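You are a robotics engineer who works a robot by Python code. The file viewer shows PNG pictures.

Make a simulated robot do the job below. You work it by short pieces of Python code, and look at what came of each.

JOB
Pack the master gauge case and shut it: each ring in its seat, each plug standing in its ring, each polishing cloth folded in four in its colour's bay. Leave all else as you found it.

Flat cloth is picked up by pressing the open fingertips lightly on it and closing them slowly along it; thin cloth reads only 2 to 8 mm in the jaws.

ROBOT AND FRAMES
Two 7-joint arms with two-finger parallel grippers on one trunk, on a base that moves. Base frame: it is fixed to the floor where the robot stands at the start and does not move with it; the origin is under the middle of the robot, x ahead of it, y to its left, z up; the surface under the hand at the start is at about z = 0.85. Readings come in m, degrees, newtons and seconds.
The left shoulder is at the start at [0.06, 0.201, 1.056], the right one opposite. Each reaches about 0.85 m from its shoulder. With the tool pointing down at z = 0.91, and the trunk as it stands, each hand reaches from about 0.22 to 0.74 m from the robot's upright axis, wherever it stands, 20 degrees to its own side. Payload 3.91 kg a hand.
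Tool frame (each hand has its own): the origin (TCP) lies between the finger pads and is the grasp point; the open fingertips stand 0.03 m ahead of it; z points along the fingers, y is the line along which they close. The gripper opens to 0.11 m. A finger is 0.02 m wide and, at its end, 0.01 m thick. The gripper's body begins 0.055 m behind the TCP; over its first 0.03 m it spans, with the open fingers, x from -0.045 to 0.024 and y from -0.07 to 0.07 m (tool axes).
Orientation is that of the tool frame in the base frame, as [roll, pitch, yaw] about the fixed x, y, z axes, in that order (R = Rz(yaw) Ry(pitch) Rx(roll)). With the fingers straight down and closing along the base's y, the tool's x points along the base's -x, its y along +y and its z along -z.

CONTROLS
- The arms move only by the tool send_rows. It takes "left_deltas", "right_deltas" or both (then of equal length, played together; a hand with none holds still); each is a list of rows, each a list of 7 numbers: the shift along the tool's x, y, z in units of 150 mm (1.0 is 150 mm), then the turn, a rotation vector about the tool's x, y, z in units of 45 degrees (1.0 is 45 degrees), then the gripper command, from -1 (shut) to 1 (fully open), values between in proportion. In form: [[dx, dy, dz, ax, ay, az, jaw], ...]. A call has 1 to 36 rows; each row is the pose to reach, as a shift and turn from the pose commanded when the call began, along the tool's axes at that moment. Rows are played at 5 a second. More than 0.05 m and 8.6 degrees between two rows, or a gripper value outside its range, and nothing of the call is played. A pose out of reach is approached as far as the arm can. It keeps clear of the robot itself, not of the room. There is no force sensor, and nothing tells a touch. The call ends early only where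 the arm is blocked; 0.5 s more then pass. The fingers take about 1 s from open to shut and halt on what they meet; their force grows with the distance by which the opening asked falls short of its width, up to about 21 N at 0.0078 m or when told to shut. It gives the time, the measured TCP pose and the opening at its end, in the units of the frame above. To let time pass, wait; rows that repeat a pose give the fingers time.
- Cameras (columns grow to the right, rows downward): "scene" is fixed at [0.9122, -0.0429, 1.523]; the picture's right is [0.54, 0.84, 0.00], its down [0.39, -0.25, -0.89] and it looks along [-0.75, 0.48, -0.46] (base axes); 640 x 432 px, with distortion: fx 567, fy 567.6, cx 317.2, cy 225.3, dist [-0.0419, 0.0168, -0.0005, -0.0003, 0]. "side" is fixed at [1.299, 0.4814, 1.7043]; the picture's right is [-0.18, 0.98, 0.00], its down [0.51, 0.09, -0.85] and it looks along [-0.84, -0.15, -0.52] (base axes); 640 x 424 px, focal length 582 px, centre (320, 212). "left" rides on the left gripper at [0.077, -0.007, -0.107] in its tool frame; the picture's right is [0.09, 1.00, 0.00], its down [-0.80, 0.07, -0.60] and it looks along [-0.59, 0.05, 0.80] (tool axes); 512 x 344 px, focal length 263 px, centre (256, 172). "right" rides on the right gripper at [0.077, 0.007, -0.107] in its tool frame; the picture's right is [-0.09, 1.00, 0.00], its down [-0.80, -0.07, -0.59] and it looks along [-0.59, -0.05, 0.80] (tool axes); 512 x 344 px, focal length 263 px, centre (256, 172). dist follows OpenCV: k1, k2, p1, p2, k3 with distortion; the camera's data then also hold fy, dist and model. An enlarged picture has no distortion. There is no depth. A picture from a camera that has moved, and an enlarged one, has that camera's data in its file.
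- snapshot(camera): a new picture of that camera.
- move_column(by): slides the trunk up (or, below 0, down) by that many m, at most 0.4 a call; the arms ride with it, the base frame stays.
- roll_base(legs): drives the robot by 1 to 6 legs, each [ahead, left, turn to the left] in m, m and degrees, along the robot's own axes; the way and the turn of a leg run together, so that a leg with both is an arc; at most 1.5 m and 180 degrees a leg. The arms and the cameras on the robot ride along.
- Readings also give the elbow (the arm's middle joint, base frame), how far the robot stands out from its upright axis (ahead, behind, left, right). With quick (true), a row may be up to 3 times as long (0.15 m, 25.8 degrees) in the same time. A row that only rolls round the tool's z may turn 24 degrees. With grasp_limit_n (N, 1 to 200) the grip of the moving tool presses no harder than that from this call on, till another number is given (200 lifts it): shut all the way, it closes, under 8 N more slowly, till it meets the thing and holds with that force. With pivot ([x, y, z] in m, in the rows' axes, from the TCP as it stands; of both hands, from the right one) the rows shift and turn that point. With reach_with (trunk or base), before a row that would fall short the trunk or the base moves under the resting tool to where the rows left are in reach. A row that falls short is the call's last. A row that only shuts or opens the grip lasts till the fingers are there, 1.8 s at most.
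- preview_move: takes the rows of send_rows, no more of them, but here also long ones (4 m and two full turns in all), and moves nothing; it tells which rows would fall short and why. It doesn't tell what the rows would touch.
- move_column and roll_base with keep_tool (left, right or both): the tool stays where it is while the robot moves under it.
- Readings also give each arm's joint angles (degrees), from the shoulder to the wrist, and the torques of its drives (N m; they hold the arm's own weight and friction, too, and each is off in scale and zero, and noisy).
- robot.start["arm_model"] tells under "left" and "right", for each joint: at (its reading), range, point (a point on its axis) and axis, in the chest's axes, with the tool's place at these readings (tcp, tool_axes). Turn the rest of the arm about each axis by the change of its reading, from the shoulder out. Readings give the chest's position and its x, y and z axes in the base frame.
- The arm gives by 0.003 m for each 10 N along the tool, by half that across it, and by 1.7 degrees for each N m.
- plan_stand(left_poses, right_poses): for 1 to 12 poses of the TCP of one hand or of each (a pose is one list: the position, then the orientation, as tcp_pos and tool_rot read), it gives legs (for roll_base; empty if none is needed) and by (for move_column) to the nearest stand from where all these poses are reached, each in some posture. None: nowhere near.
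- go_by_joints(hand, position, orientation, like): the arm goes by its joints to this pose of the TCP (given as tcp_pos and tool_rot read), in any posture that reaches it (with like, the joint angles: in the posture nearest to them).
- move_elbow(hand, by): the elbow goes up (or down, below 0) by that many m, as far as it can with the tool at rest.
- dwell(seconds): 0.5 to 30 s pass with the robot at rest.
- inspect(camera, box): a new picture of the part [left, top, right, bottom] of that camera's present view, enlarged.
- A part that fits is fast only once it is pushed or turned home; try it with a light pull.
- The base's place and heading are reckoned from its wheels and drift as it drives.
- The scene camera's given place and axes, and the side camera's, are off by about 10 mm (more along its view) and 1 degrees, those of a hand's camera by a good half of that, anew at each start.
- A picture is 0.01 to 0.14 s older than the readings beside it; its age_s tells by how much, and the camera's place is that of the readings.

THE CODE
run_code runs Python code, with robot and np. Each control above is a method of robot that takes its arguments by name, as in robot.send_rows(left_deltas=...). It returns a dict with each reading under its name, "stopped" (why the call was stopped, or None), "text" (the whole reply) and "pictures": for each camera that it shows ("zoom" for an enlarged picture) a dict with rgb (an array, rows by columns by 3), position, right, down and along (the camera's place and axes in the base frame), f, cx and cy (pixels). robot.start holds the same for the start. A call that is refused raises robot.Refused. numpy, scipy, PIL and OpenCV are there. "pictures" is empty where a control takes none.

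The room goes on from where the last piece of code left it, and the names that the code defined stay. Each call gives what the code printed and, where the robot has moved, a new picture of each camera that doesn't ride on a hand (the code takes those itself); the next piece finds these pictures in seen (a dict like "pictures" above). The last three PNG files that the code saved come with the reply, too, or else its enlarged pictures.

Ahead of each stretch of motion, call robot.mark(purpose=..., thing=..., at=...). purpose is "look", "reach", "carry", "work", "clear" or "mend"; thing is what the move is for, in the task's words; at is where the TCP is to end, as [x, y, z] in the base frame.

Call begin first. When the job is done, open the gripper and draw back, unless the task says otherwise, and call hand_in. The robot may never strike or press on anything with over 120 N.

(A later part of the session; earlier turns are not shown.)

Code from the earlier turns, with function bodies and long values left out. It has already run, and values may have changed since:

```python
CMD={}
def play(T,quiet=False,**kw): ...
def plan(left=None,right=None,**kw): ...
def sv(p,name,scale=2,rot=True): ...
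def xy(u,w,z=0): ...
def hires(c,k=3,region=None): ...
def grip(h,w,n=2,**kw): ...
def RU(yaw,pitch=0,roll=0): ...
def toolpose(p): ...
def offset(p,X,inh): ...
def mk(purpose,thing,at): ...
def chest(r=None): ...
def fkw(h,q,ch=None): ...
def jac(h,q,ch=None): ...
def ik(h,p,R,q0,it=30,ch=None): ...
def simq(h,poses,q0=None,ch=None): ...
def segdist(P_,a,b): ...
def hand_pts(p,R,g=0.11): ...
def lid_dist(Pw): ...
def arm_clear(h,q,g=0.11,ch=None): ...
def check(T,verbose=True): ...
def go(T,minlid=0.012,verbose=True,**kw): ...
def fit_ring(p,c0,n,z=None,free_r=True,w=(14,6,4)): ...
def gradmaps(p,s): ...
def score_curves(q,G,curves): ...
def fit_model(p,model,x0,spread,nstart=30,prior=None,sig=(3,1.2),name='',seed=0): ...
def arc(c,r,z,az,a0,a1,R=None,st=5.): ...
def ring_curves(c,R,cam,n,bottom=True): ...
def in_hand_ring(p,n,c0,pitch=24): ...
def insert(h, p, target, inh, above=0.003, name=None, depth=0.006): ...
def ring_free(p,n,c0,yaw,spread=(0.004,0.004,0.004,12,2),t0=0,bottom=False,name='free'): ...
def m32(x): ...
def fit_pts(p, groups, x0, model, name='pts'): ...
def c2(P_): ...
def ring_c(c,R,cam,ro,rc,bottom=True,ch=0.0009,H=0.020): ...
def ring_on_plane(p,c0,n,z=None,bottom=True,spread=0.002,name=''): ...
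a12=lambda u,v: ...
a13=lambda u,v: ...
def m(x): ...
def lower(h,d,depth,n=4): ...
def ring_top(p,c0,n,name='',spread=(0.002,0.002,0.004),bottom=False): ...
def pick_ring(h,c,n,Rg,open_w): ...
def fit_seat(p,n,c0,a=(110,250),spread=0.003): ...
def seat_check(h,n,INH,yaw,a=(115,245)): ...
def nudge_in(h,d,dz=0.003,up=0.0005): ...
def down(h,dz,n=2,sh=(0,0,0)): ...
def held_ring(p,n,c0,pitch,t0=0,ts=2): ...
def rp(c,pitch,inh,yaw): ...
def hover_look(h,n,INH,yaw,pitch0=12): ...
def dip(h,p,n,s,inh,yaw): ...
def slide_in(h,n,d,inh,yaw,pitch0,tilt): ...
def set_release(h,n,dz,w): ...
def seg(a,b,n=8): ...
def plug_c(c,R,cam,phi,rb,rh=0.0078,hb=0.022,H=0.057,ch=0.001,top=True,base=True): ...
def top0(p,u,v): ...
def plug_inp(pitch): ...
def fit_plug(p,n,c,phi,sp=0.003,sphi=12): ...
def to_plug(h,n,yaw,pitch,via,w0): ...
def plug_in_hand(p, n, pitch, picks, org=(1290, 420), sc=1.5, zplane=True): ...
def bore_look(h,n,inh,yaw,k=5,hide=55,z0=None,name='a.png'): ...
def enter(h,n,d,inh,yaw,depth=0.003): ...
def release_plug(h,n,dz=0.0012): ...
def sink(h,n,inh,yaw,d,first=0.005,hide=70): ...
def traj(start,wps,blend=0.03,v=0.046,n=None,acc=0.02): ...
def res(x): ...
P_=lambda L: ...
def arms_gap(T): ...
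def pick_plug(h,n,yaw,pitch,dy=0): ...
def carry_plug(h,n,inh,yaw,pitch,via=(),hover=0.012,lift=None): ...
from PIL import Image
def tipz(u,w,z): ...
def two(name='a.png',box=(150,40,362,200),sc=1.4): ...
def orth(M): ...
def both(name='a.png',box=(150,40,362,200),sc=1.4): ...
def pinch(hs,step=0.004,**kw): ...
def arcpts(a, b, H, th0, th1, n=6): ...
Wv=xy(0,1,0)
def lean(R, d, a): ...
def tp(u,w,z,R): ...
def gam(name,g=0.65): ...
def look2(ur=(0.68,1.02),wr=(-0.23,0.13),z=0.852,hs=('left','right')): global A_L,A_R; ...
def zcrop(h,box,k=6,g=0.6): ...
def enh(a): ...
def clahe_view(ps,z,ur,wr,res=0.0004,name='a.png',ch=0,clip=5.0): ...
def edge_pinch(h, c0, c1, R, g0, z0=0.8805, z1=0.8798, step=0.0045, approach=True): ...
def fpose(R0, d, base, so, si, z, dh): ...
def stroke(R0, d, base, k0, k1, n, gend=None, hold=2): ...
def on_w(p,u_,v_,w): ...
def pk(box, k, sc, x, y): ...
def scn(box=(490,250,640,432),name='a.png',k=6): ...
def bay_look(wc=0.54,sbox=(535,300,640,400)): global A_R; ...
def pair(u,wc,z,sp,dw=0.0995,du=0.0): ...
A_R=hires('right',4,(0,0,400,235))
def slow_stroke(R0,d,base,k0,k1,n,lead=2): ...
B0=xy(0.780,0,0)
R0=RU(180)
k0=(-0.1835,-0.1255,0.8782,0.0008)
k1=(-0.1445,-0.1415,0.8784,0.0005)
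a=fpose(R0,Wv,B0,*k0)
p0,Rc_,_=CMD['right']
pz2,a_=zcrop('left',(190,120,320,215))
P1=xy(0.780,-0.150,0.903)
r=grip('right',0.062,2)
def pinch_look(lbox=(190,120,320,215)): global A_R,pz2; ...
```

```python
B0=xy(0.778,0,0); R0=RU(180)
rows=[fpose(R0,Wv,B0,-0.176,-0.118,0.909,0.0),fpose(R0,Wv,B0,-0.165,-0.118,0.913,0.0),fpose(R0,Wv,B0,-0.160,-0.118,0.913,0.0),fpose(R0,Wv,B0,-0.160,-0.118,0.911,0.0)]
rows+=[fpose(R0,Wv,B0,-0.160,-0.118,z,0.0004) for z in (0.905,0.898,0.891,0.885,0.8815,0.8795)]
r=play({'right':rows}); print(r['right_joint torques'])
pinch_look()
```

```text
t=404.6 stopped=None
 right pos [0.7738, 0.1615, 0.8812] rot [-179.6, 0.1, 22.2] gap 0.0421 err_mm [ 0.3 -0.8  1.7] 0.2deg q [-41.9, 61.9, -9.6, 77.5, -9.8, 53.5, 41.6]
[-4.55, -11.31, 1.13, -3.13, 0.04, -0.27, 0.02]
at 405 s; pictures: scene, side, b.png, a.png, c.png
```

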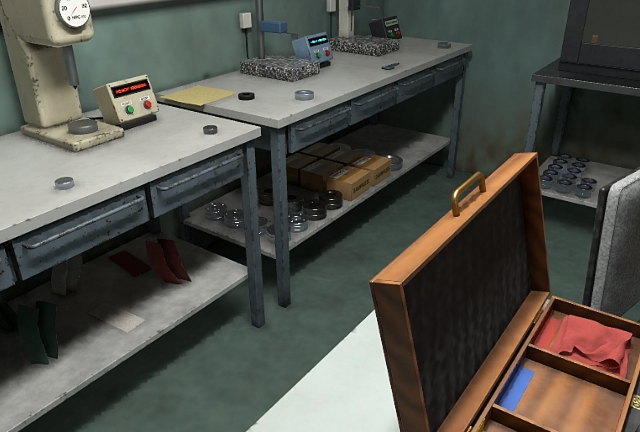

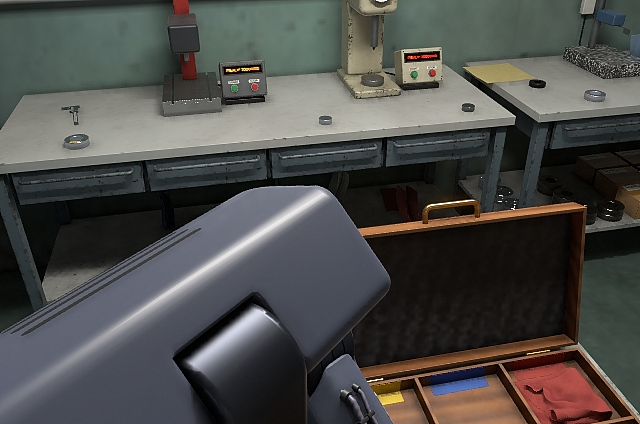

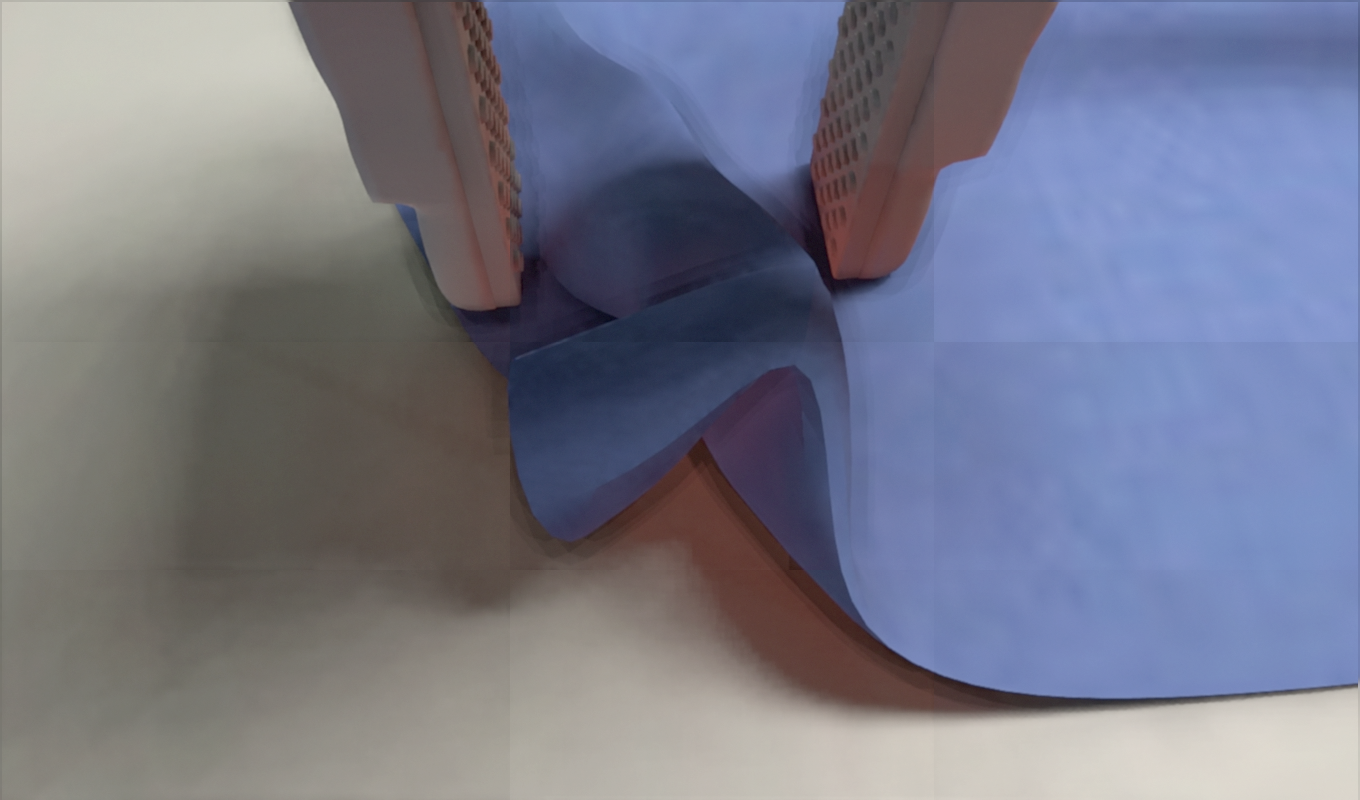

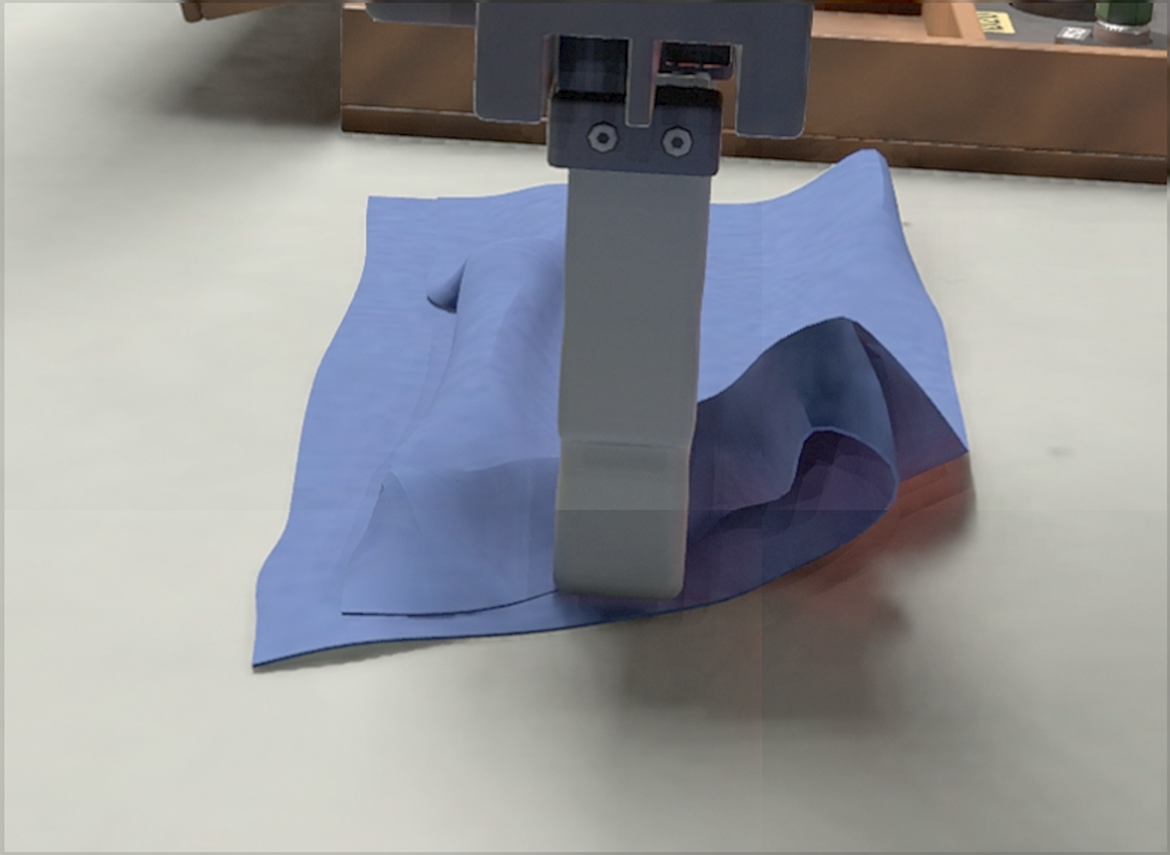

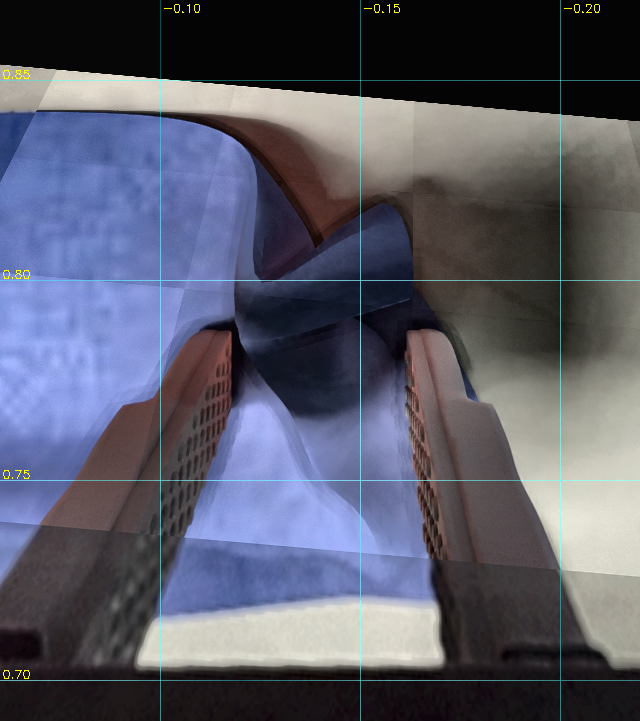

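```python
mk('reach','blue polishing cloth',xy(0.778,-0.139,0.88))
p,R,g=CMD['right']; q=p+[0,0,-0.0005]
r=play({'right':[(q,R,g*(1-i/9)) for i in range(1,10)]+[(q,R,0.0)]}); print(r['right_joint torques'])
pinch_look()
```

```text
t=408.6 stopped=None
 right pos [0.773, 0.1636, 0.8819] rot [179.9, 0.2, 21.9] gap 0.0105 err_mm [-0.5  1.3  2.9] 0.6deg q [-41.7, 61.7, -9.6, 77.7, -9.7, 53.1, 41.6]
[-4.44, -11.27, 0.77, -2.92, 0.01, 0.09, 0.03]
at 409 s; pictures: scene, side, b.png, a.png, c.png
```

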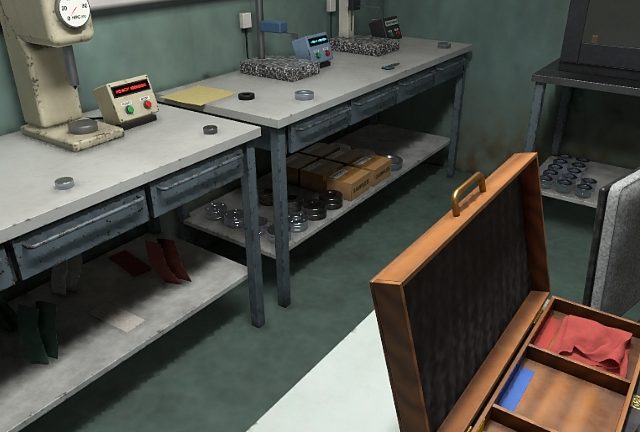

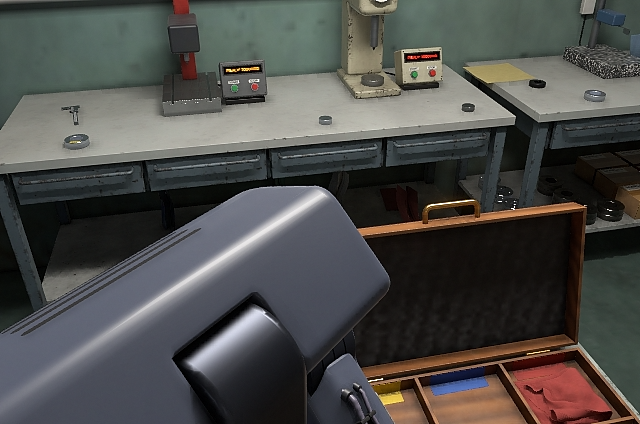

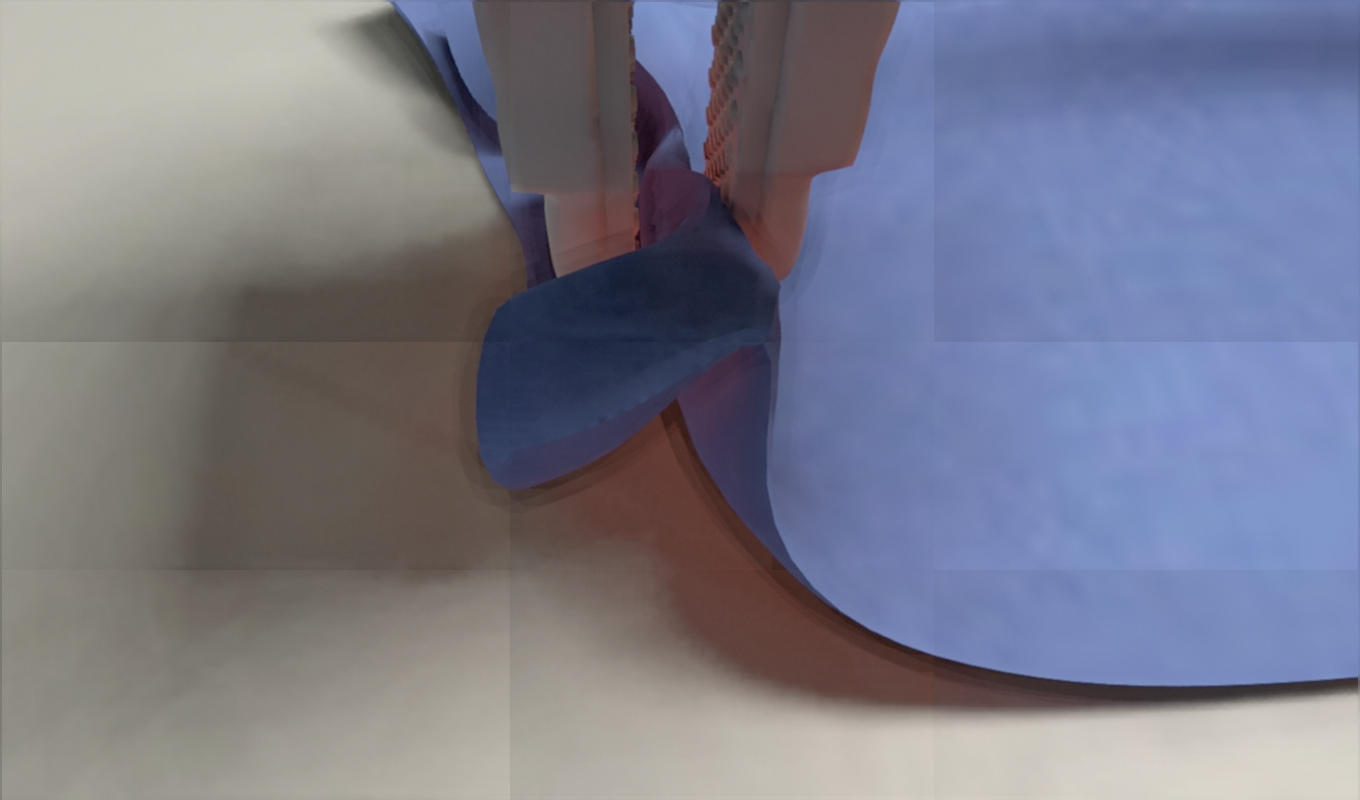

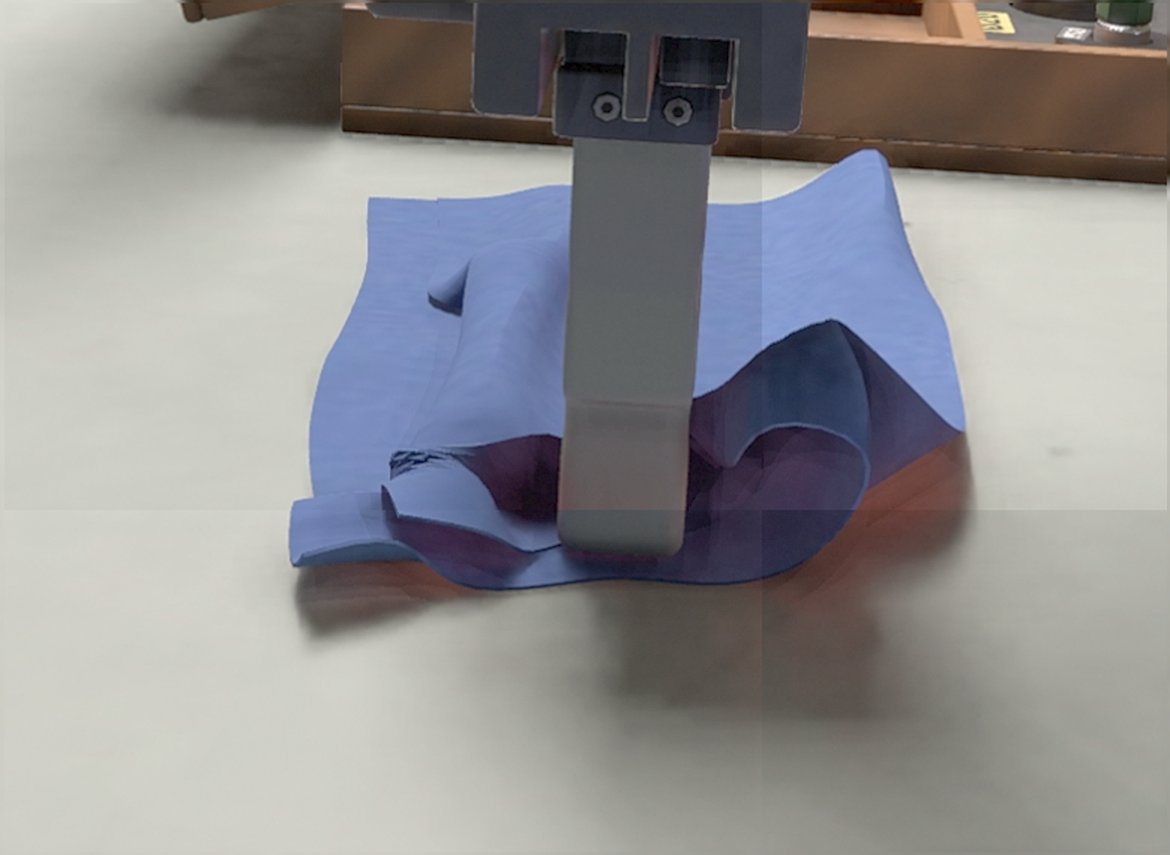

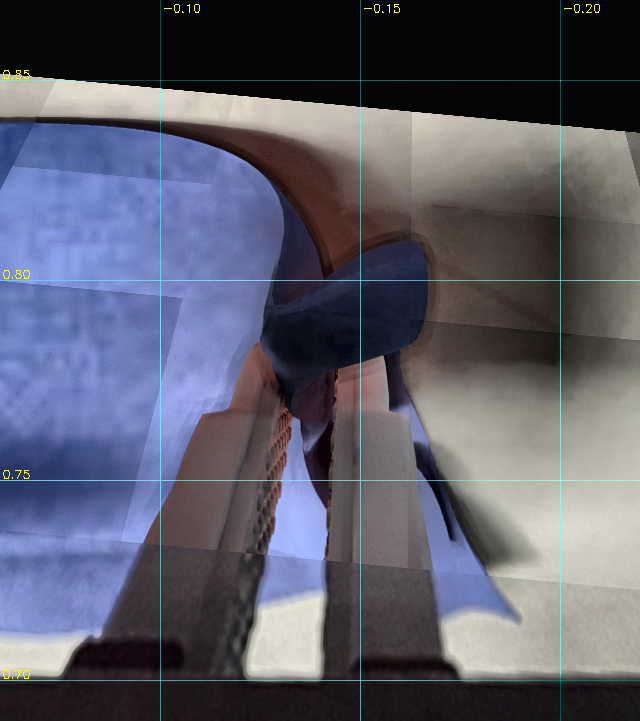

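```python
p0,Rc_,_=CMD['right']
mk('carry','blue polishing cloth',xy(0.78,0.37,0.9))
r=go(plan(right=[(p0+[0,0,0.008],RU(180),0.0,0.1),(p0+[0,0,0.035]+Wv*0.008,RU(180),0.0,0.3)],blend=0.003),verbose=False)
pinch_look()
```

```text
t=410.0 stopped=None
 right pos [0.7711, 0.1714, 0.9152] rot [-179.8, -0.1, 21.9] gap 0.0098 err_mm [0.6 1.6 1.2] 0.2deg q [-42.2, 57.6, -9.7, 78.4, -9.7, 56.8, 41.0]
at 410 s; pictures: scene, side, b.png, a.png, c.png
```

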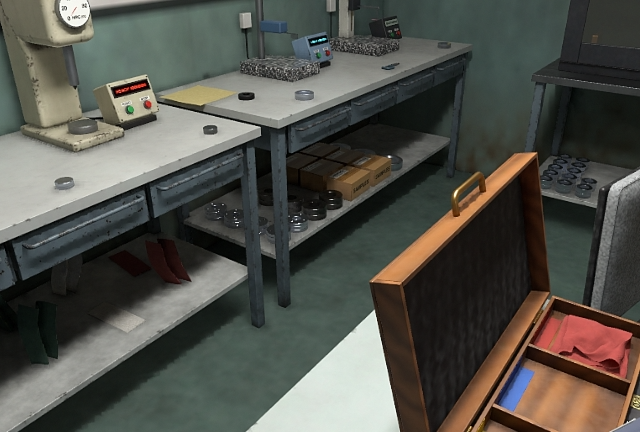

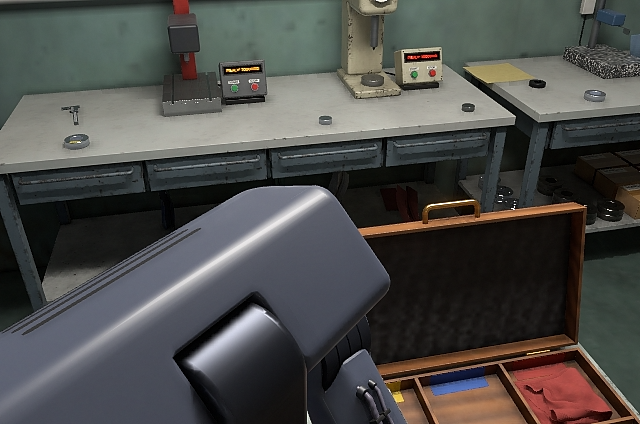

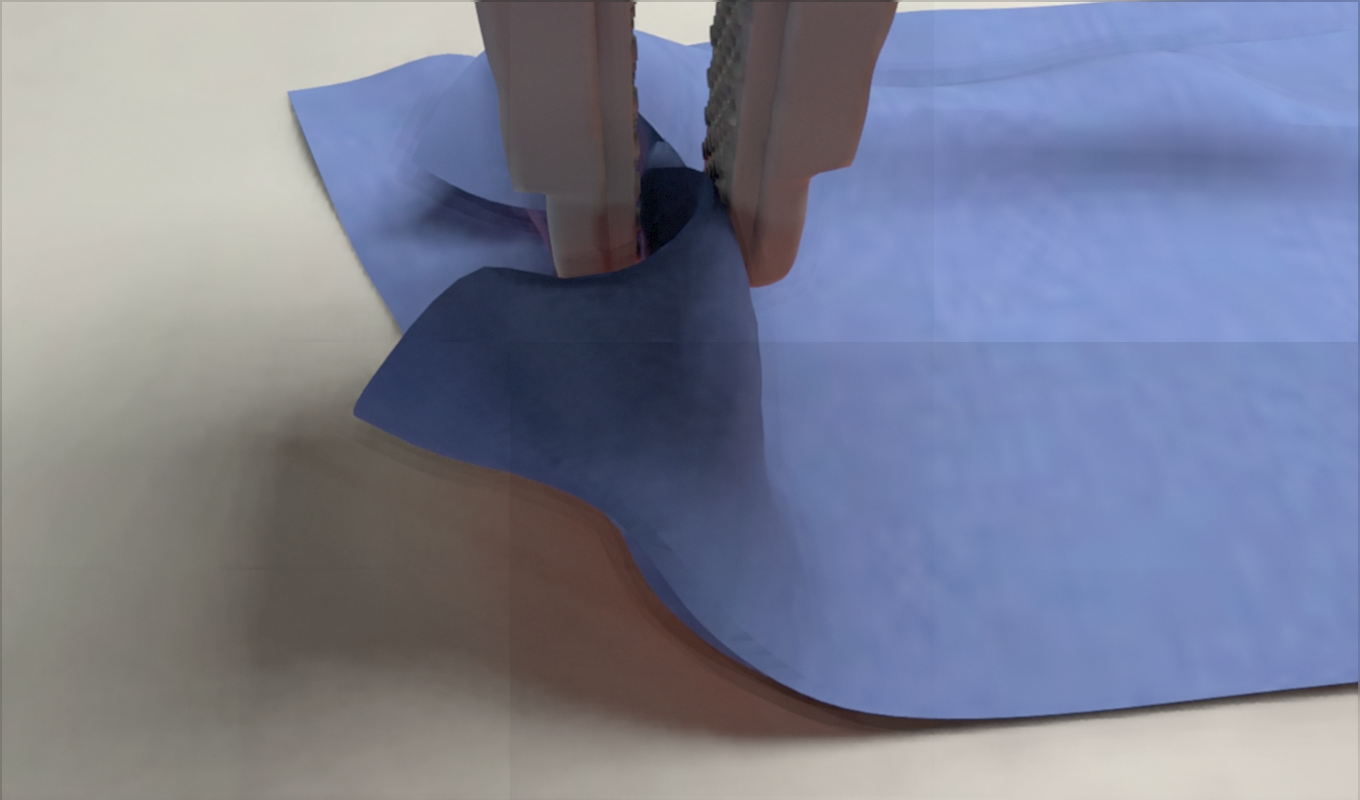

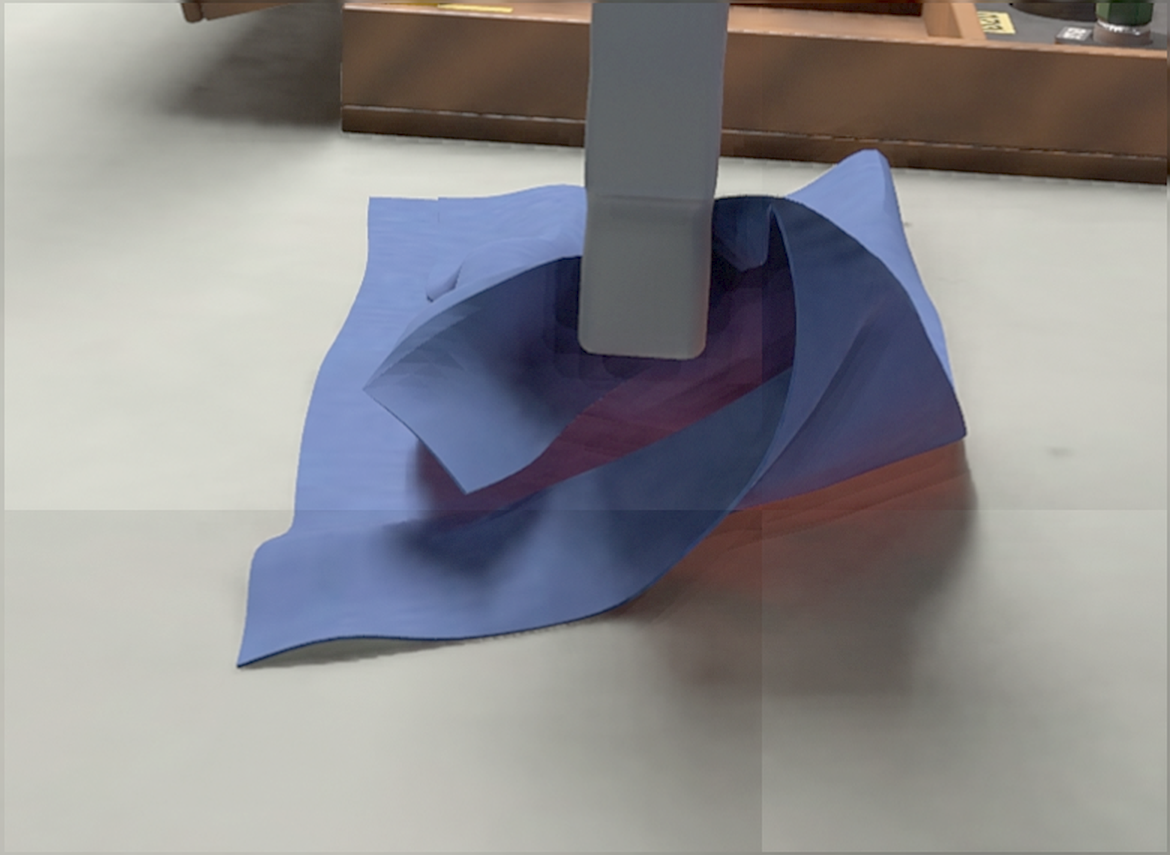

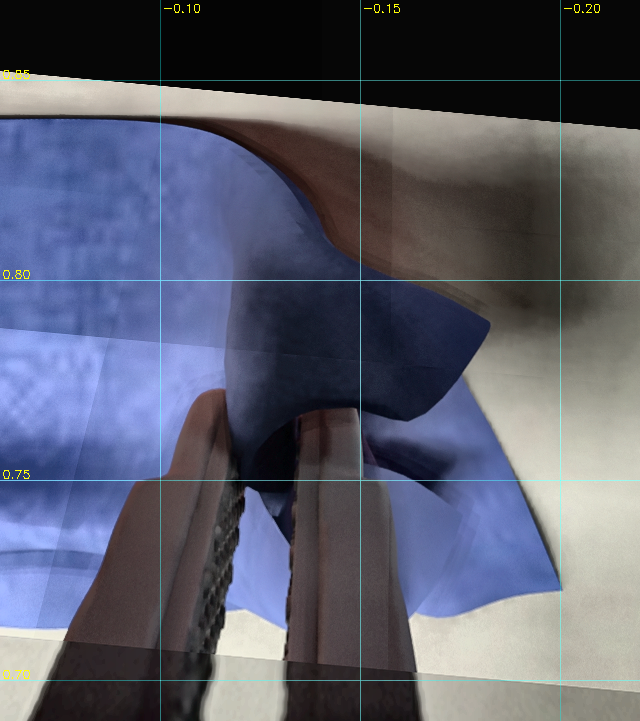

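```python
mk('mend','blue polishing cloth',xy(0.785,-0.155,0.90))
P1=xy(0.784,-0.155,0.897)
r=go(plan(right=[(P1,RU(180),0.0,0.25)]),verbose=False)
r=play({'right':[(P1,RU(180),0.03),(P1+[0,0,0.008],RU(180),0.055),(P1+[0,0,0.02],RU(180),0.066),(P1+[0,0,0.027],RU(180),0.066),(P1+[0,0,0.03],RU(180),0.066)]})
pinch_look()
```

```text
t=411.0 stopped=None
 right pos [0.7848, 0.1487, 0.8969] rot [-179.8, 0.0, 21.9] gap 0.0098 err_mm [-0.2 -1.3 -0.1] 0.2deg q [-43.8, 61.4, -9.3, 76.0, -9.2, 55.9, 43.2]
t=413.0 stopped=None
 right pos [0.7839, 0.1491, 0.928] rot [-179.9, 0.3, 21.9] gap 0.0659 err_mm [-1.1 -0.9  1. ] 0.3deg q [-44.5, 58.5, -9.2, 75.3, -9.1, 59.3, 43.0]
at 413 s; pictures: scene, side, b.png, a.png, c.png
```

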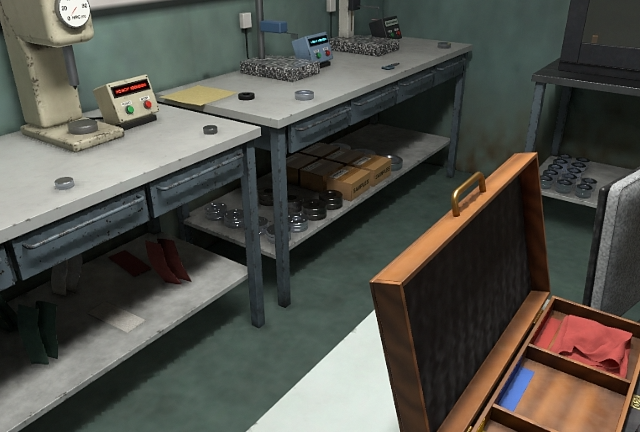

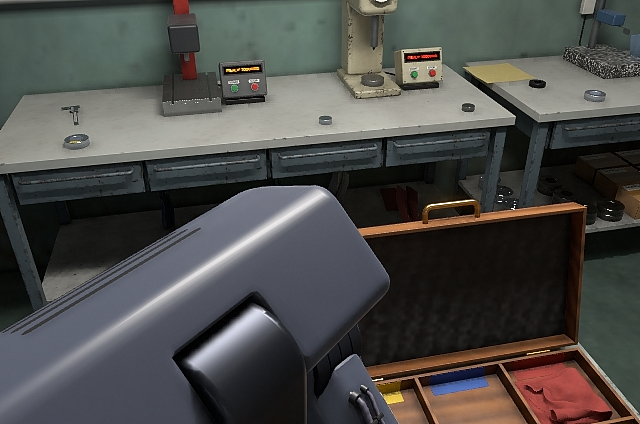

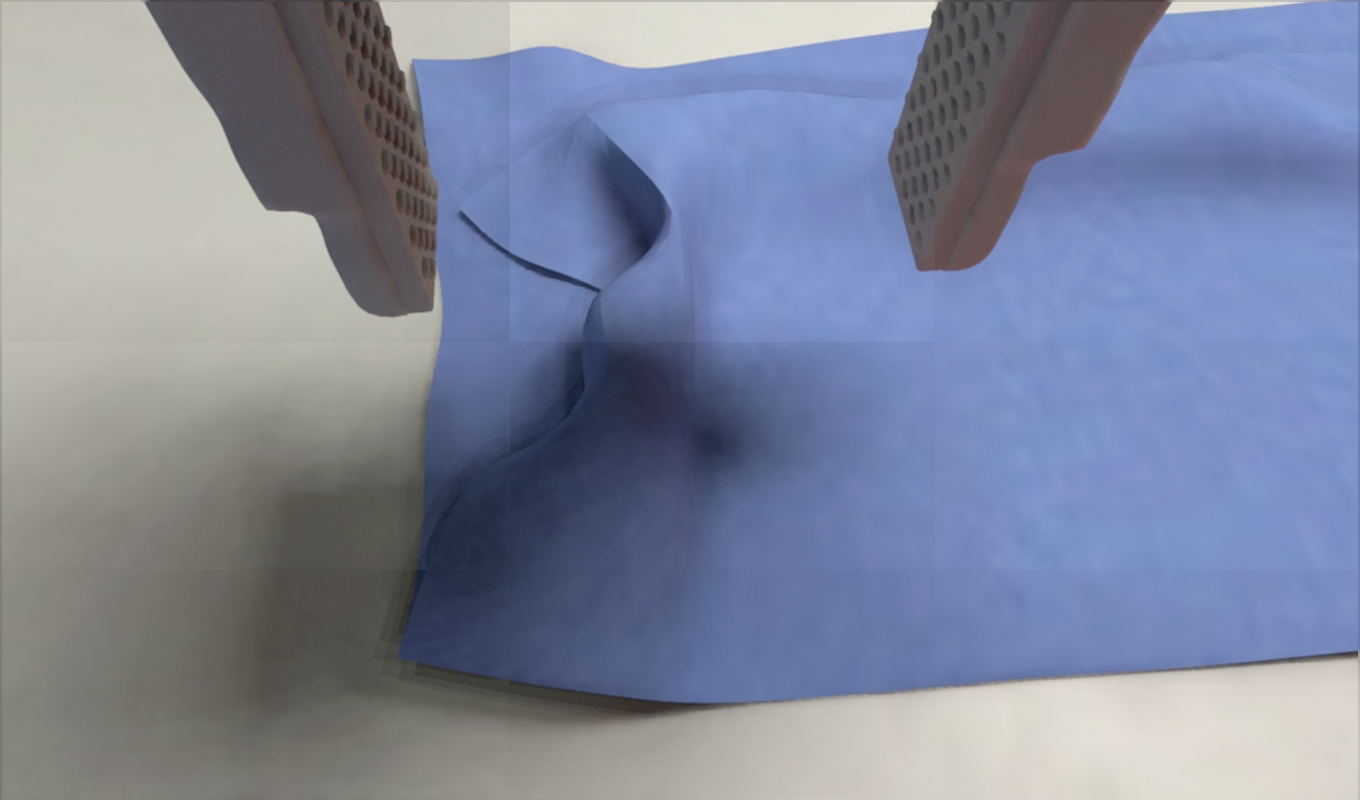

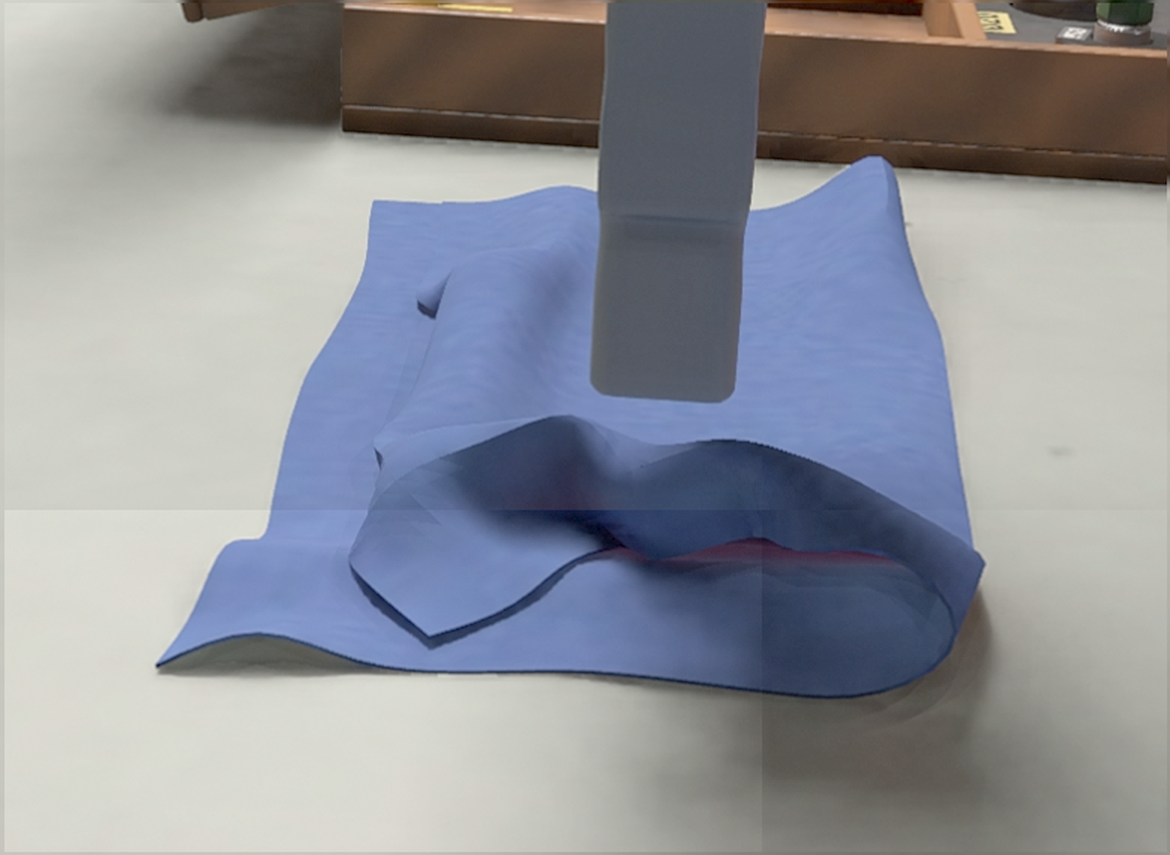

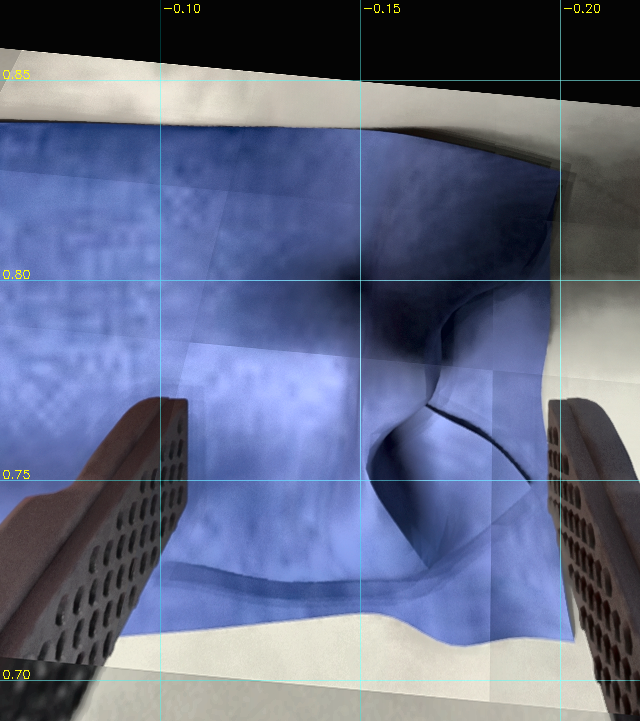

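```python
mk('mend','blue polishing cloth',xy(0.785,-0.178,0.881))
P1=xy(0.785,-0.178,0.8808)
T=plan(right=[(P1+[0,0,0.045],RU(270),0.056,1.0),(P1+[0,0,0.012],RU(270),0.056,0.4),(P1,RU(270),0.056,0.12)],blend=0.004); print(arms_gap(T))
r=go(T); print(r['right_joint torques'])
pz2,a_=zcrop('left',(190,120,320,215)); Image.fromarray(a_).resize((1170,855),Image.LANCZOS).save('a.png'); gam('a.png',0.6)
A_R=hires('right',3,(0,0,512,235)); sv(A_R,'b.png',0.8,rot=True); gam('b.png')
```

```text
0.11445674393413155
right end q [-34.  66.  10.  72. -29.  59. -34.] margins [ 85.  52. 136.  69. 135.  50. 131.] lid 0.214 elbow [0.93 0.05 1.24] maxstep 7
18 rows: every row is in reach
t=416.9 stopped=None
 right pos [0.7959, 0.13, 0.8827] rot [179.8, 0.1, 111.9] gap 0.0558 err_mm [1.4 1.  1.9] 0.2deg q [-33.8, 65.2, 10.0, 72.7, -28.6, 59.2, -33.7]
[-5.17, -13.11, 2.28, -3.83, -0.04, -0.21, 0.0]
at 417 s; pictures: scene, side, a.png, b.png
```

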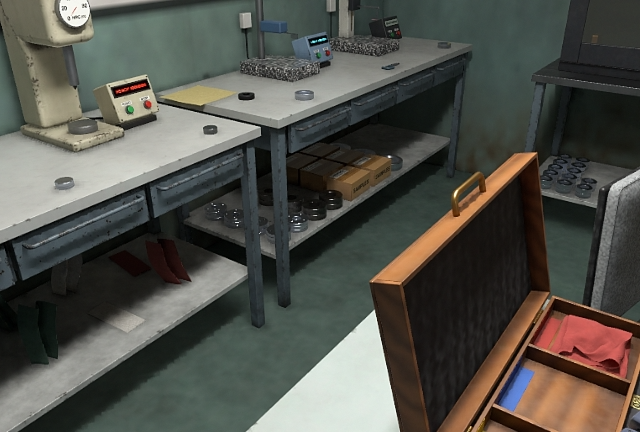

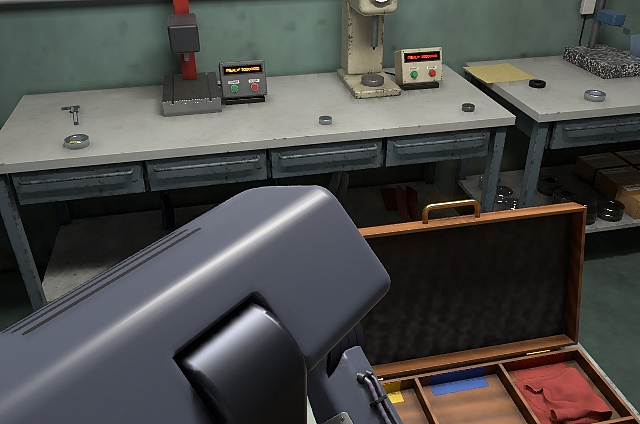

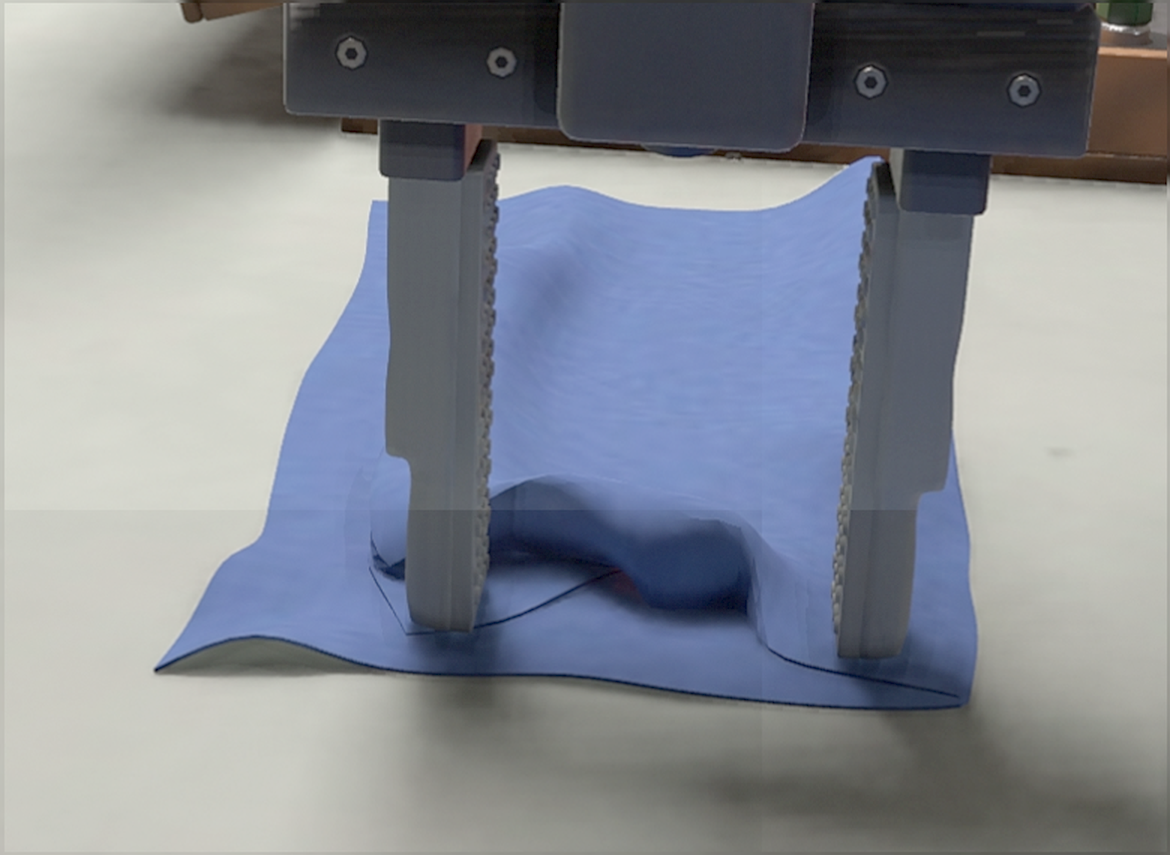

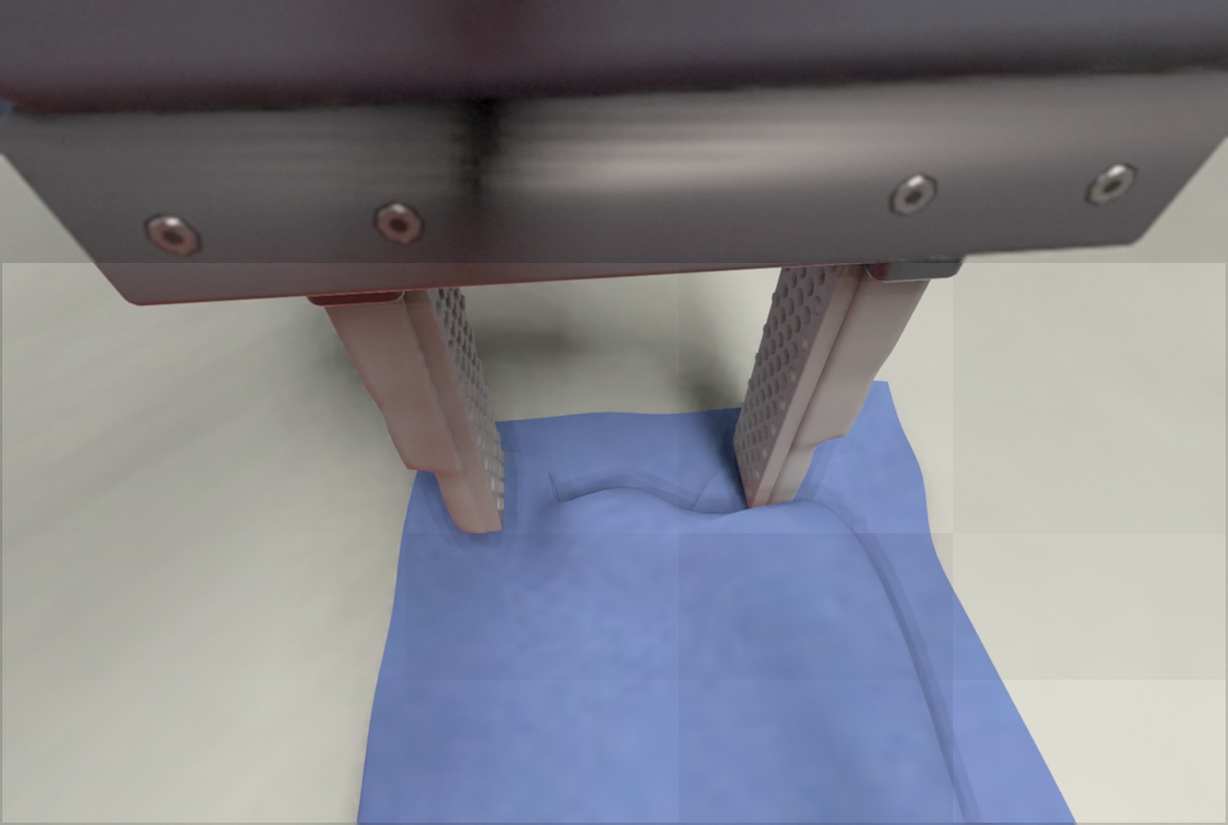

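```python
def two_pt(F,N,z,dh,yaw0):
    # F: outer finger's inner face, N: inner finger's inner face (u,w); yaw0: tool yaw when N-F points along +u
    F=np.array(F,float); N=np.array(N,float); v=N-F; a=np.degrees(np.arctan2(v[1],v[0])); d=xy(*(v/np.linalg.norm(v)),0)
    return fpose(RU(yaw0+a),d,xy(F[0],F[1],0),0.0,np.linalg.norm(v),z,dh)
F0=np.array([0.757,-0.178]); F1=np.array([0.729,-0.192]); N0=np.array([0.813,-0.178]); N1=np.array([0.816,-0.180])
rows=[]; n=6
for i in range(1,n+4):
    f=min(1,max(0,(i-2)/n)); f2=min(1,i/n)
    p,R,_=two_pt(F0+(F1-F0)*f,N0+(N1-N0)*f,0.8808,-0.0004,270); g=np.linalg.norm((N0+(N1-N0)*f2)-(F0+(F1-F0)*f2)); rows.append((p,R,g))
r=go({'right':rows},verbose=False); print(r['right_joint torques'])
pz2,a_=zcrop('left',(190,120,320,215)); Image.fromarray(a_).resize((1170,855),Image.LANCZOS).save('a.png'); gam('a.png',0.6)
A_R=hires('right',3,(0,0,512,235)); sv(A_R,'b.png',0.8,rot=True); gam('b.png')
```

```text
t=419.1 stopped=None
 right pos [0.7862, 0.1168, 0.8813] rot [179.9, -0.1, 119.9] gap 0.0877 err_mm [ 0.2 -0.2  0.5] 0.4deg q [-33.2, 67.7, 11.6, 68.0, -30.1, 62.0, -41.9]
[-5.48, -14.53, 2.72, -3.43, -0.09, -0.42, -0.01]
at 419 s; pictures: scene, side, a.png, b.png
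```

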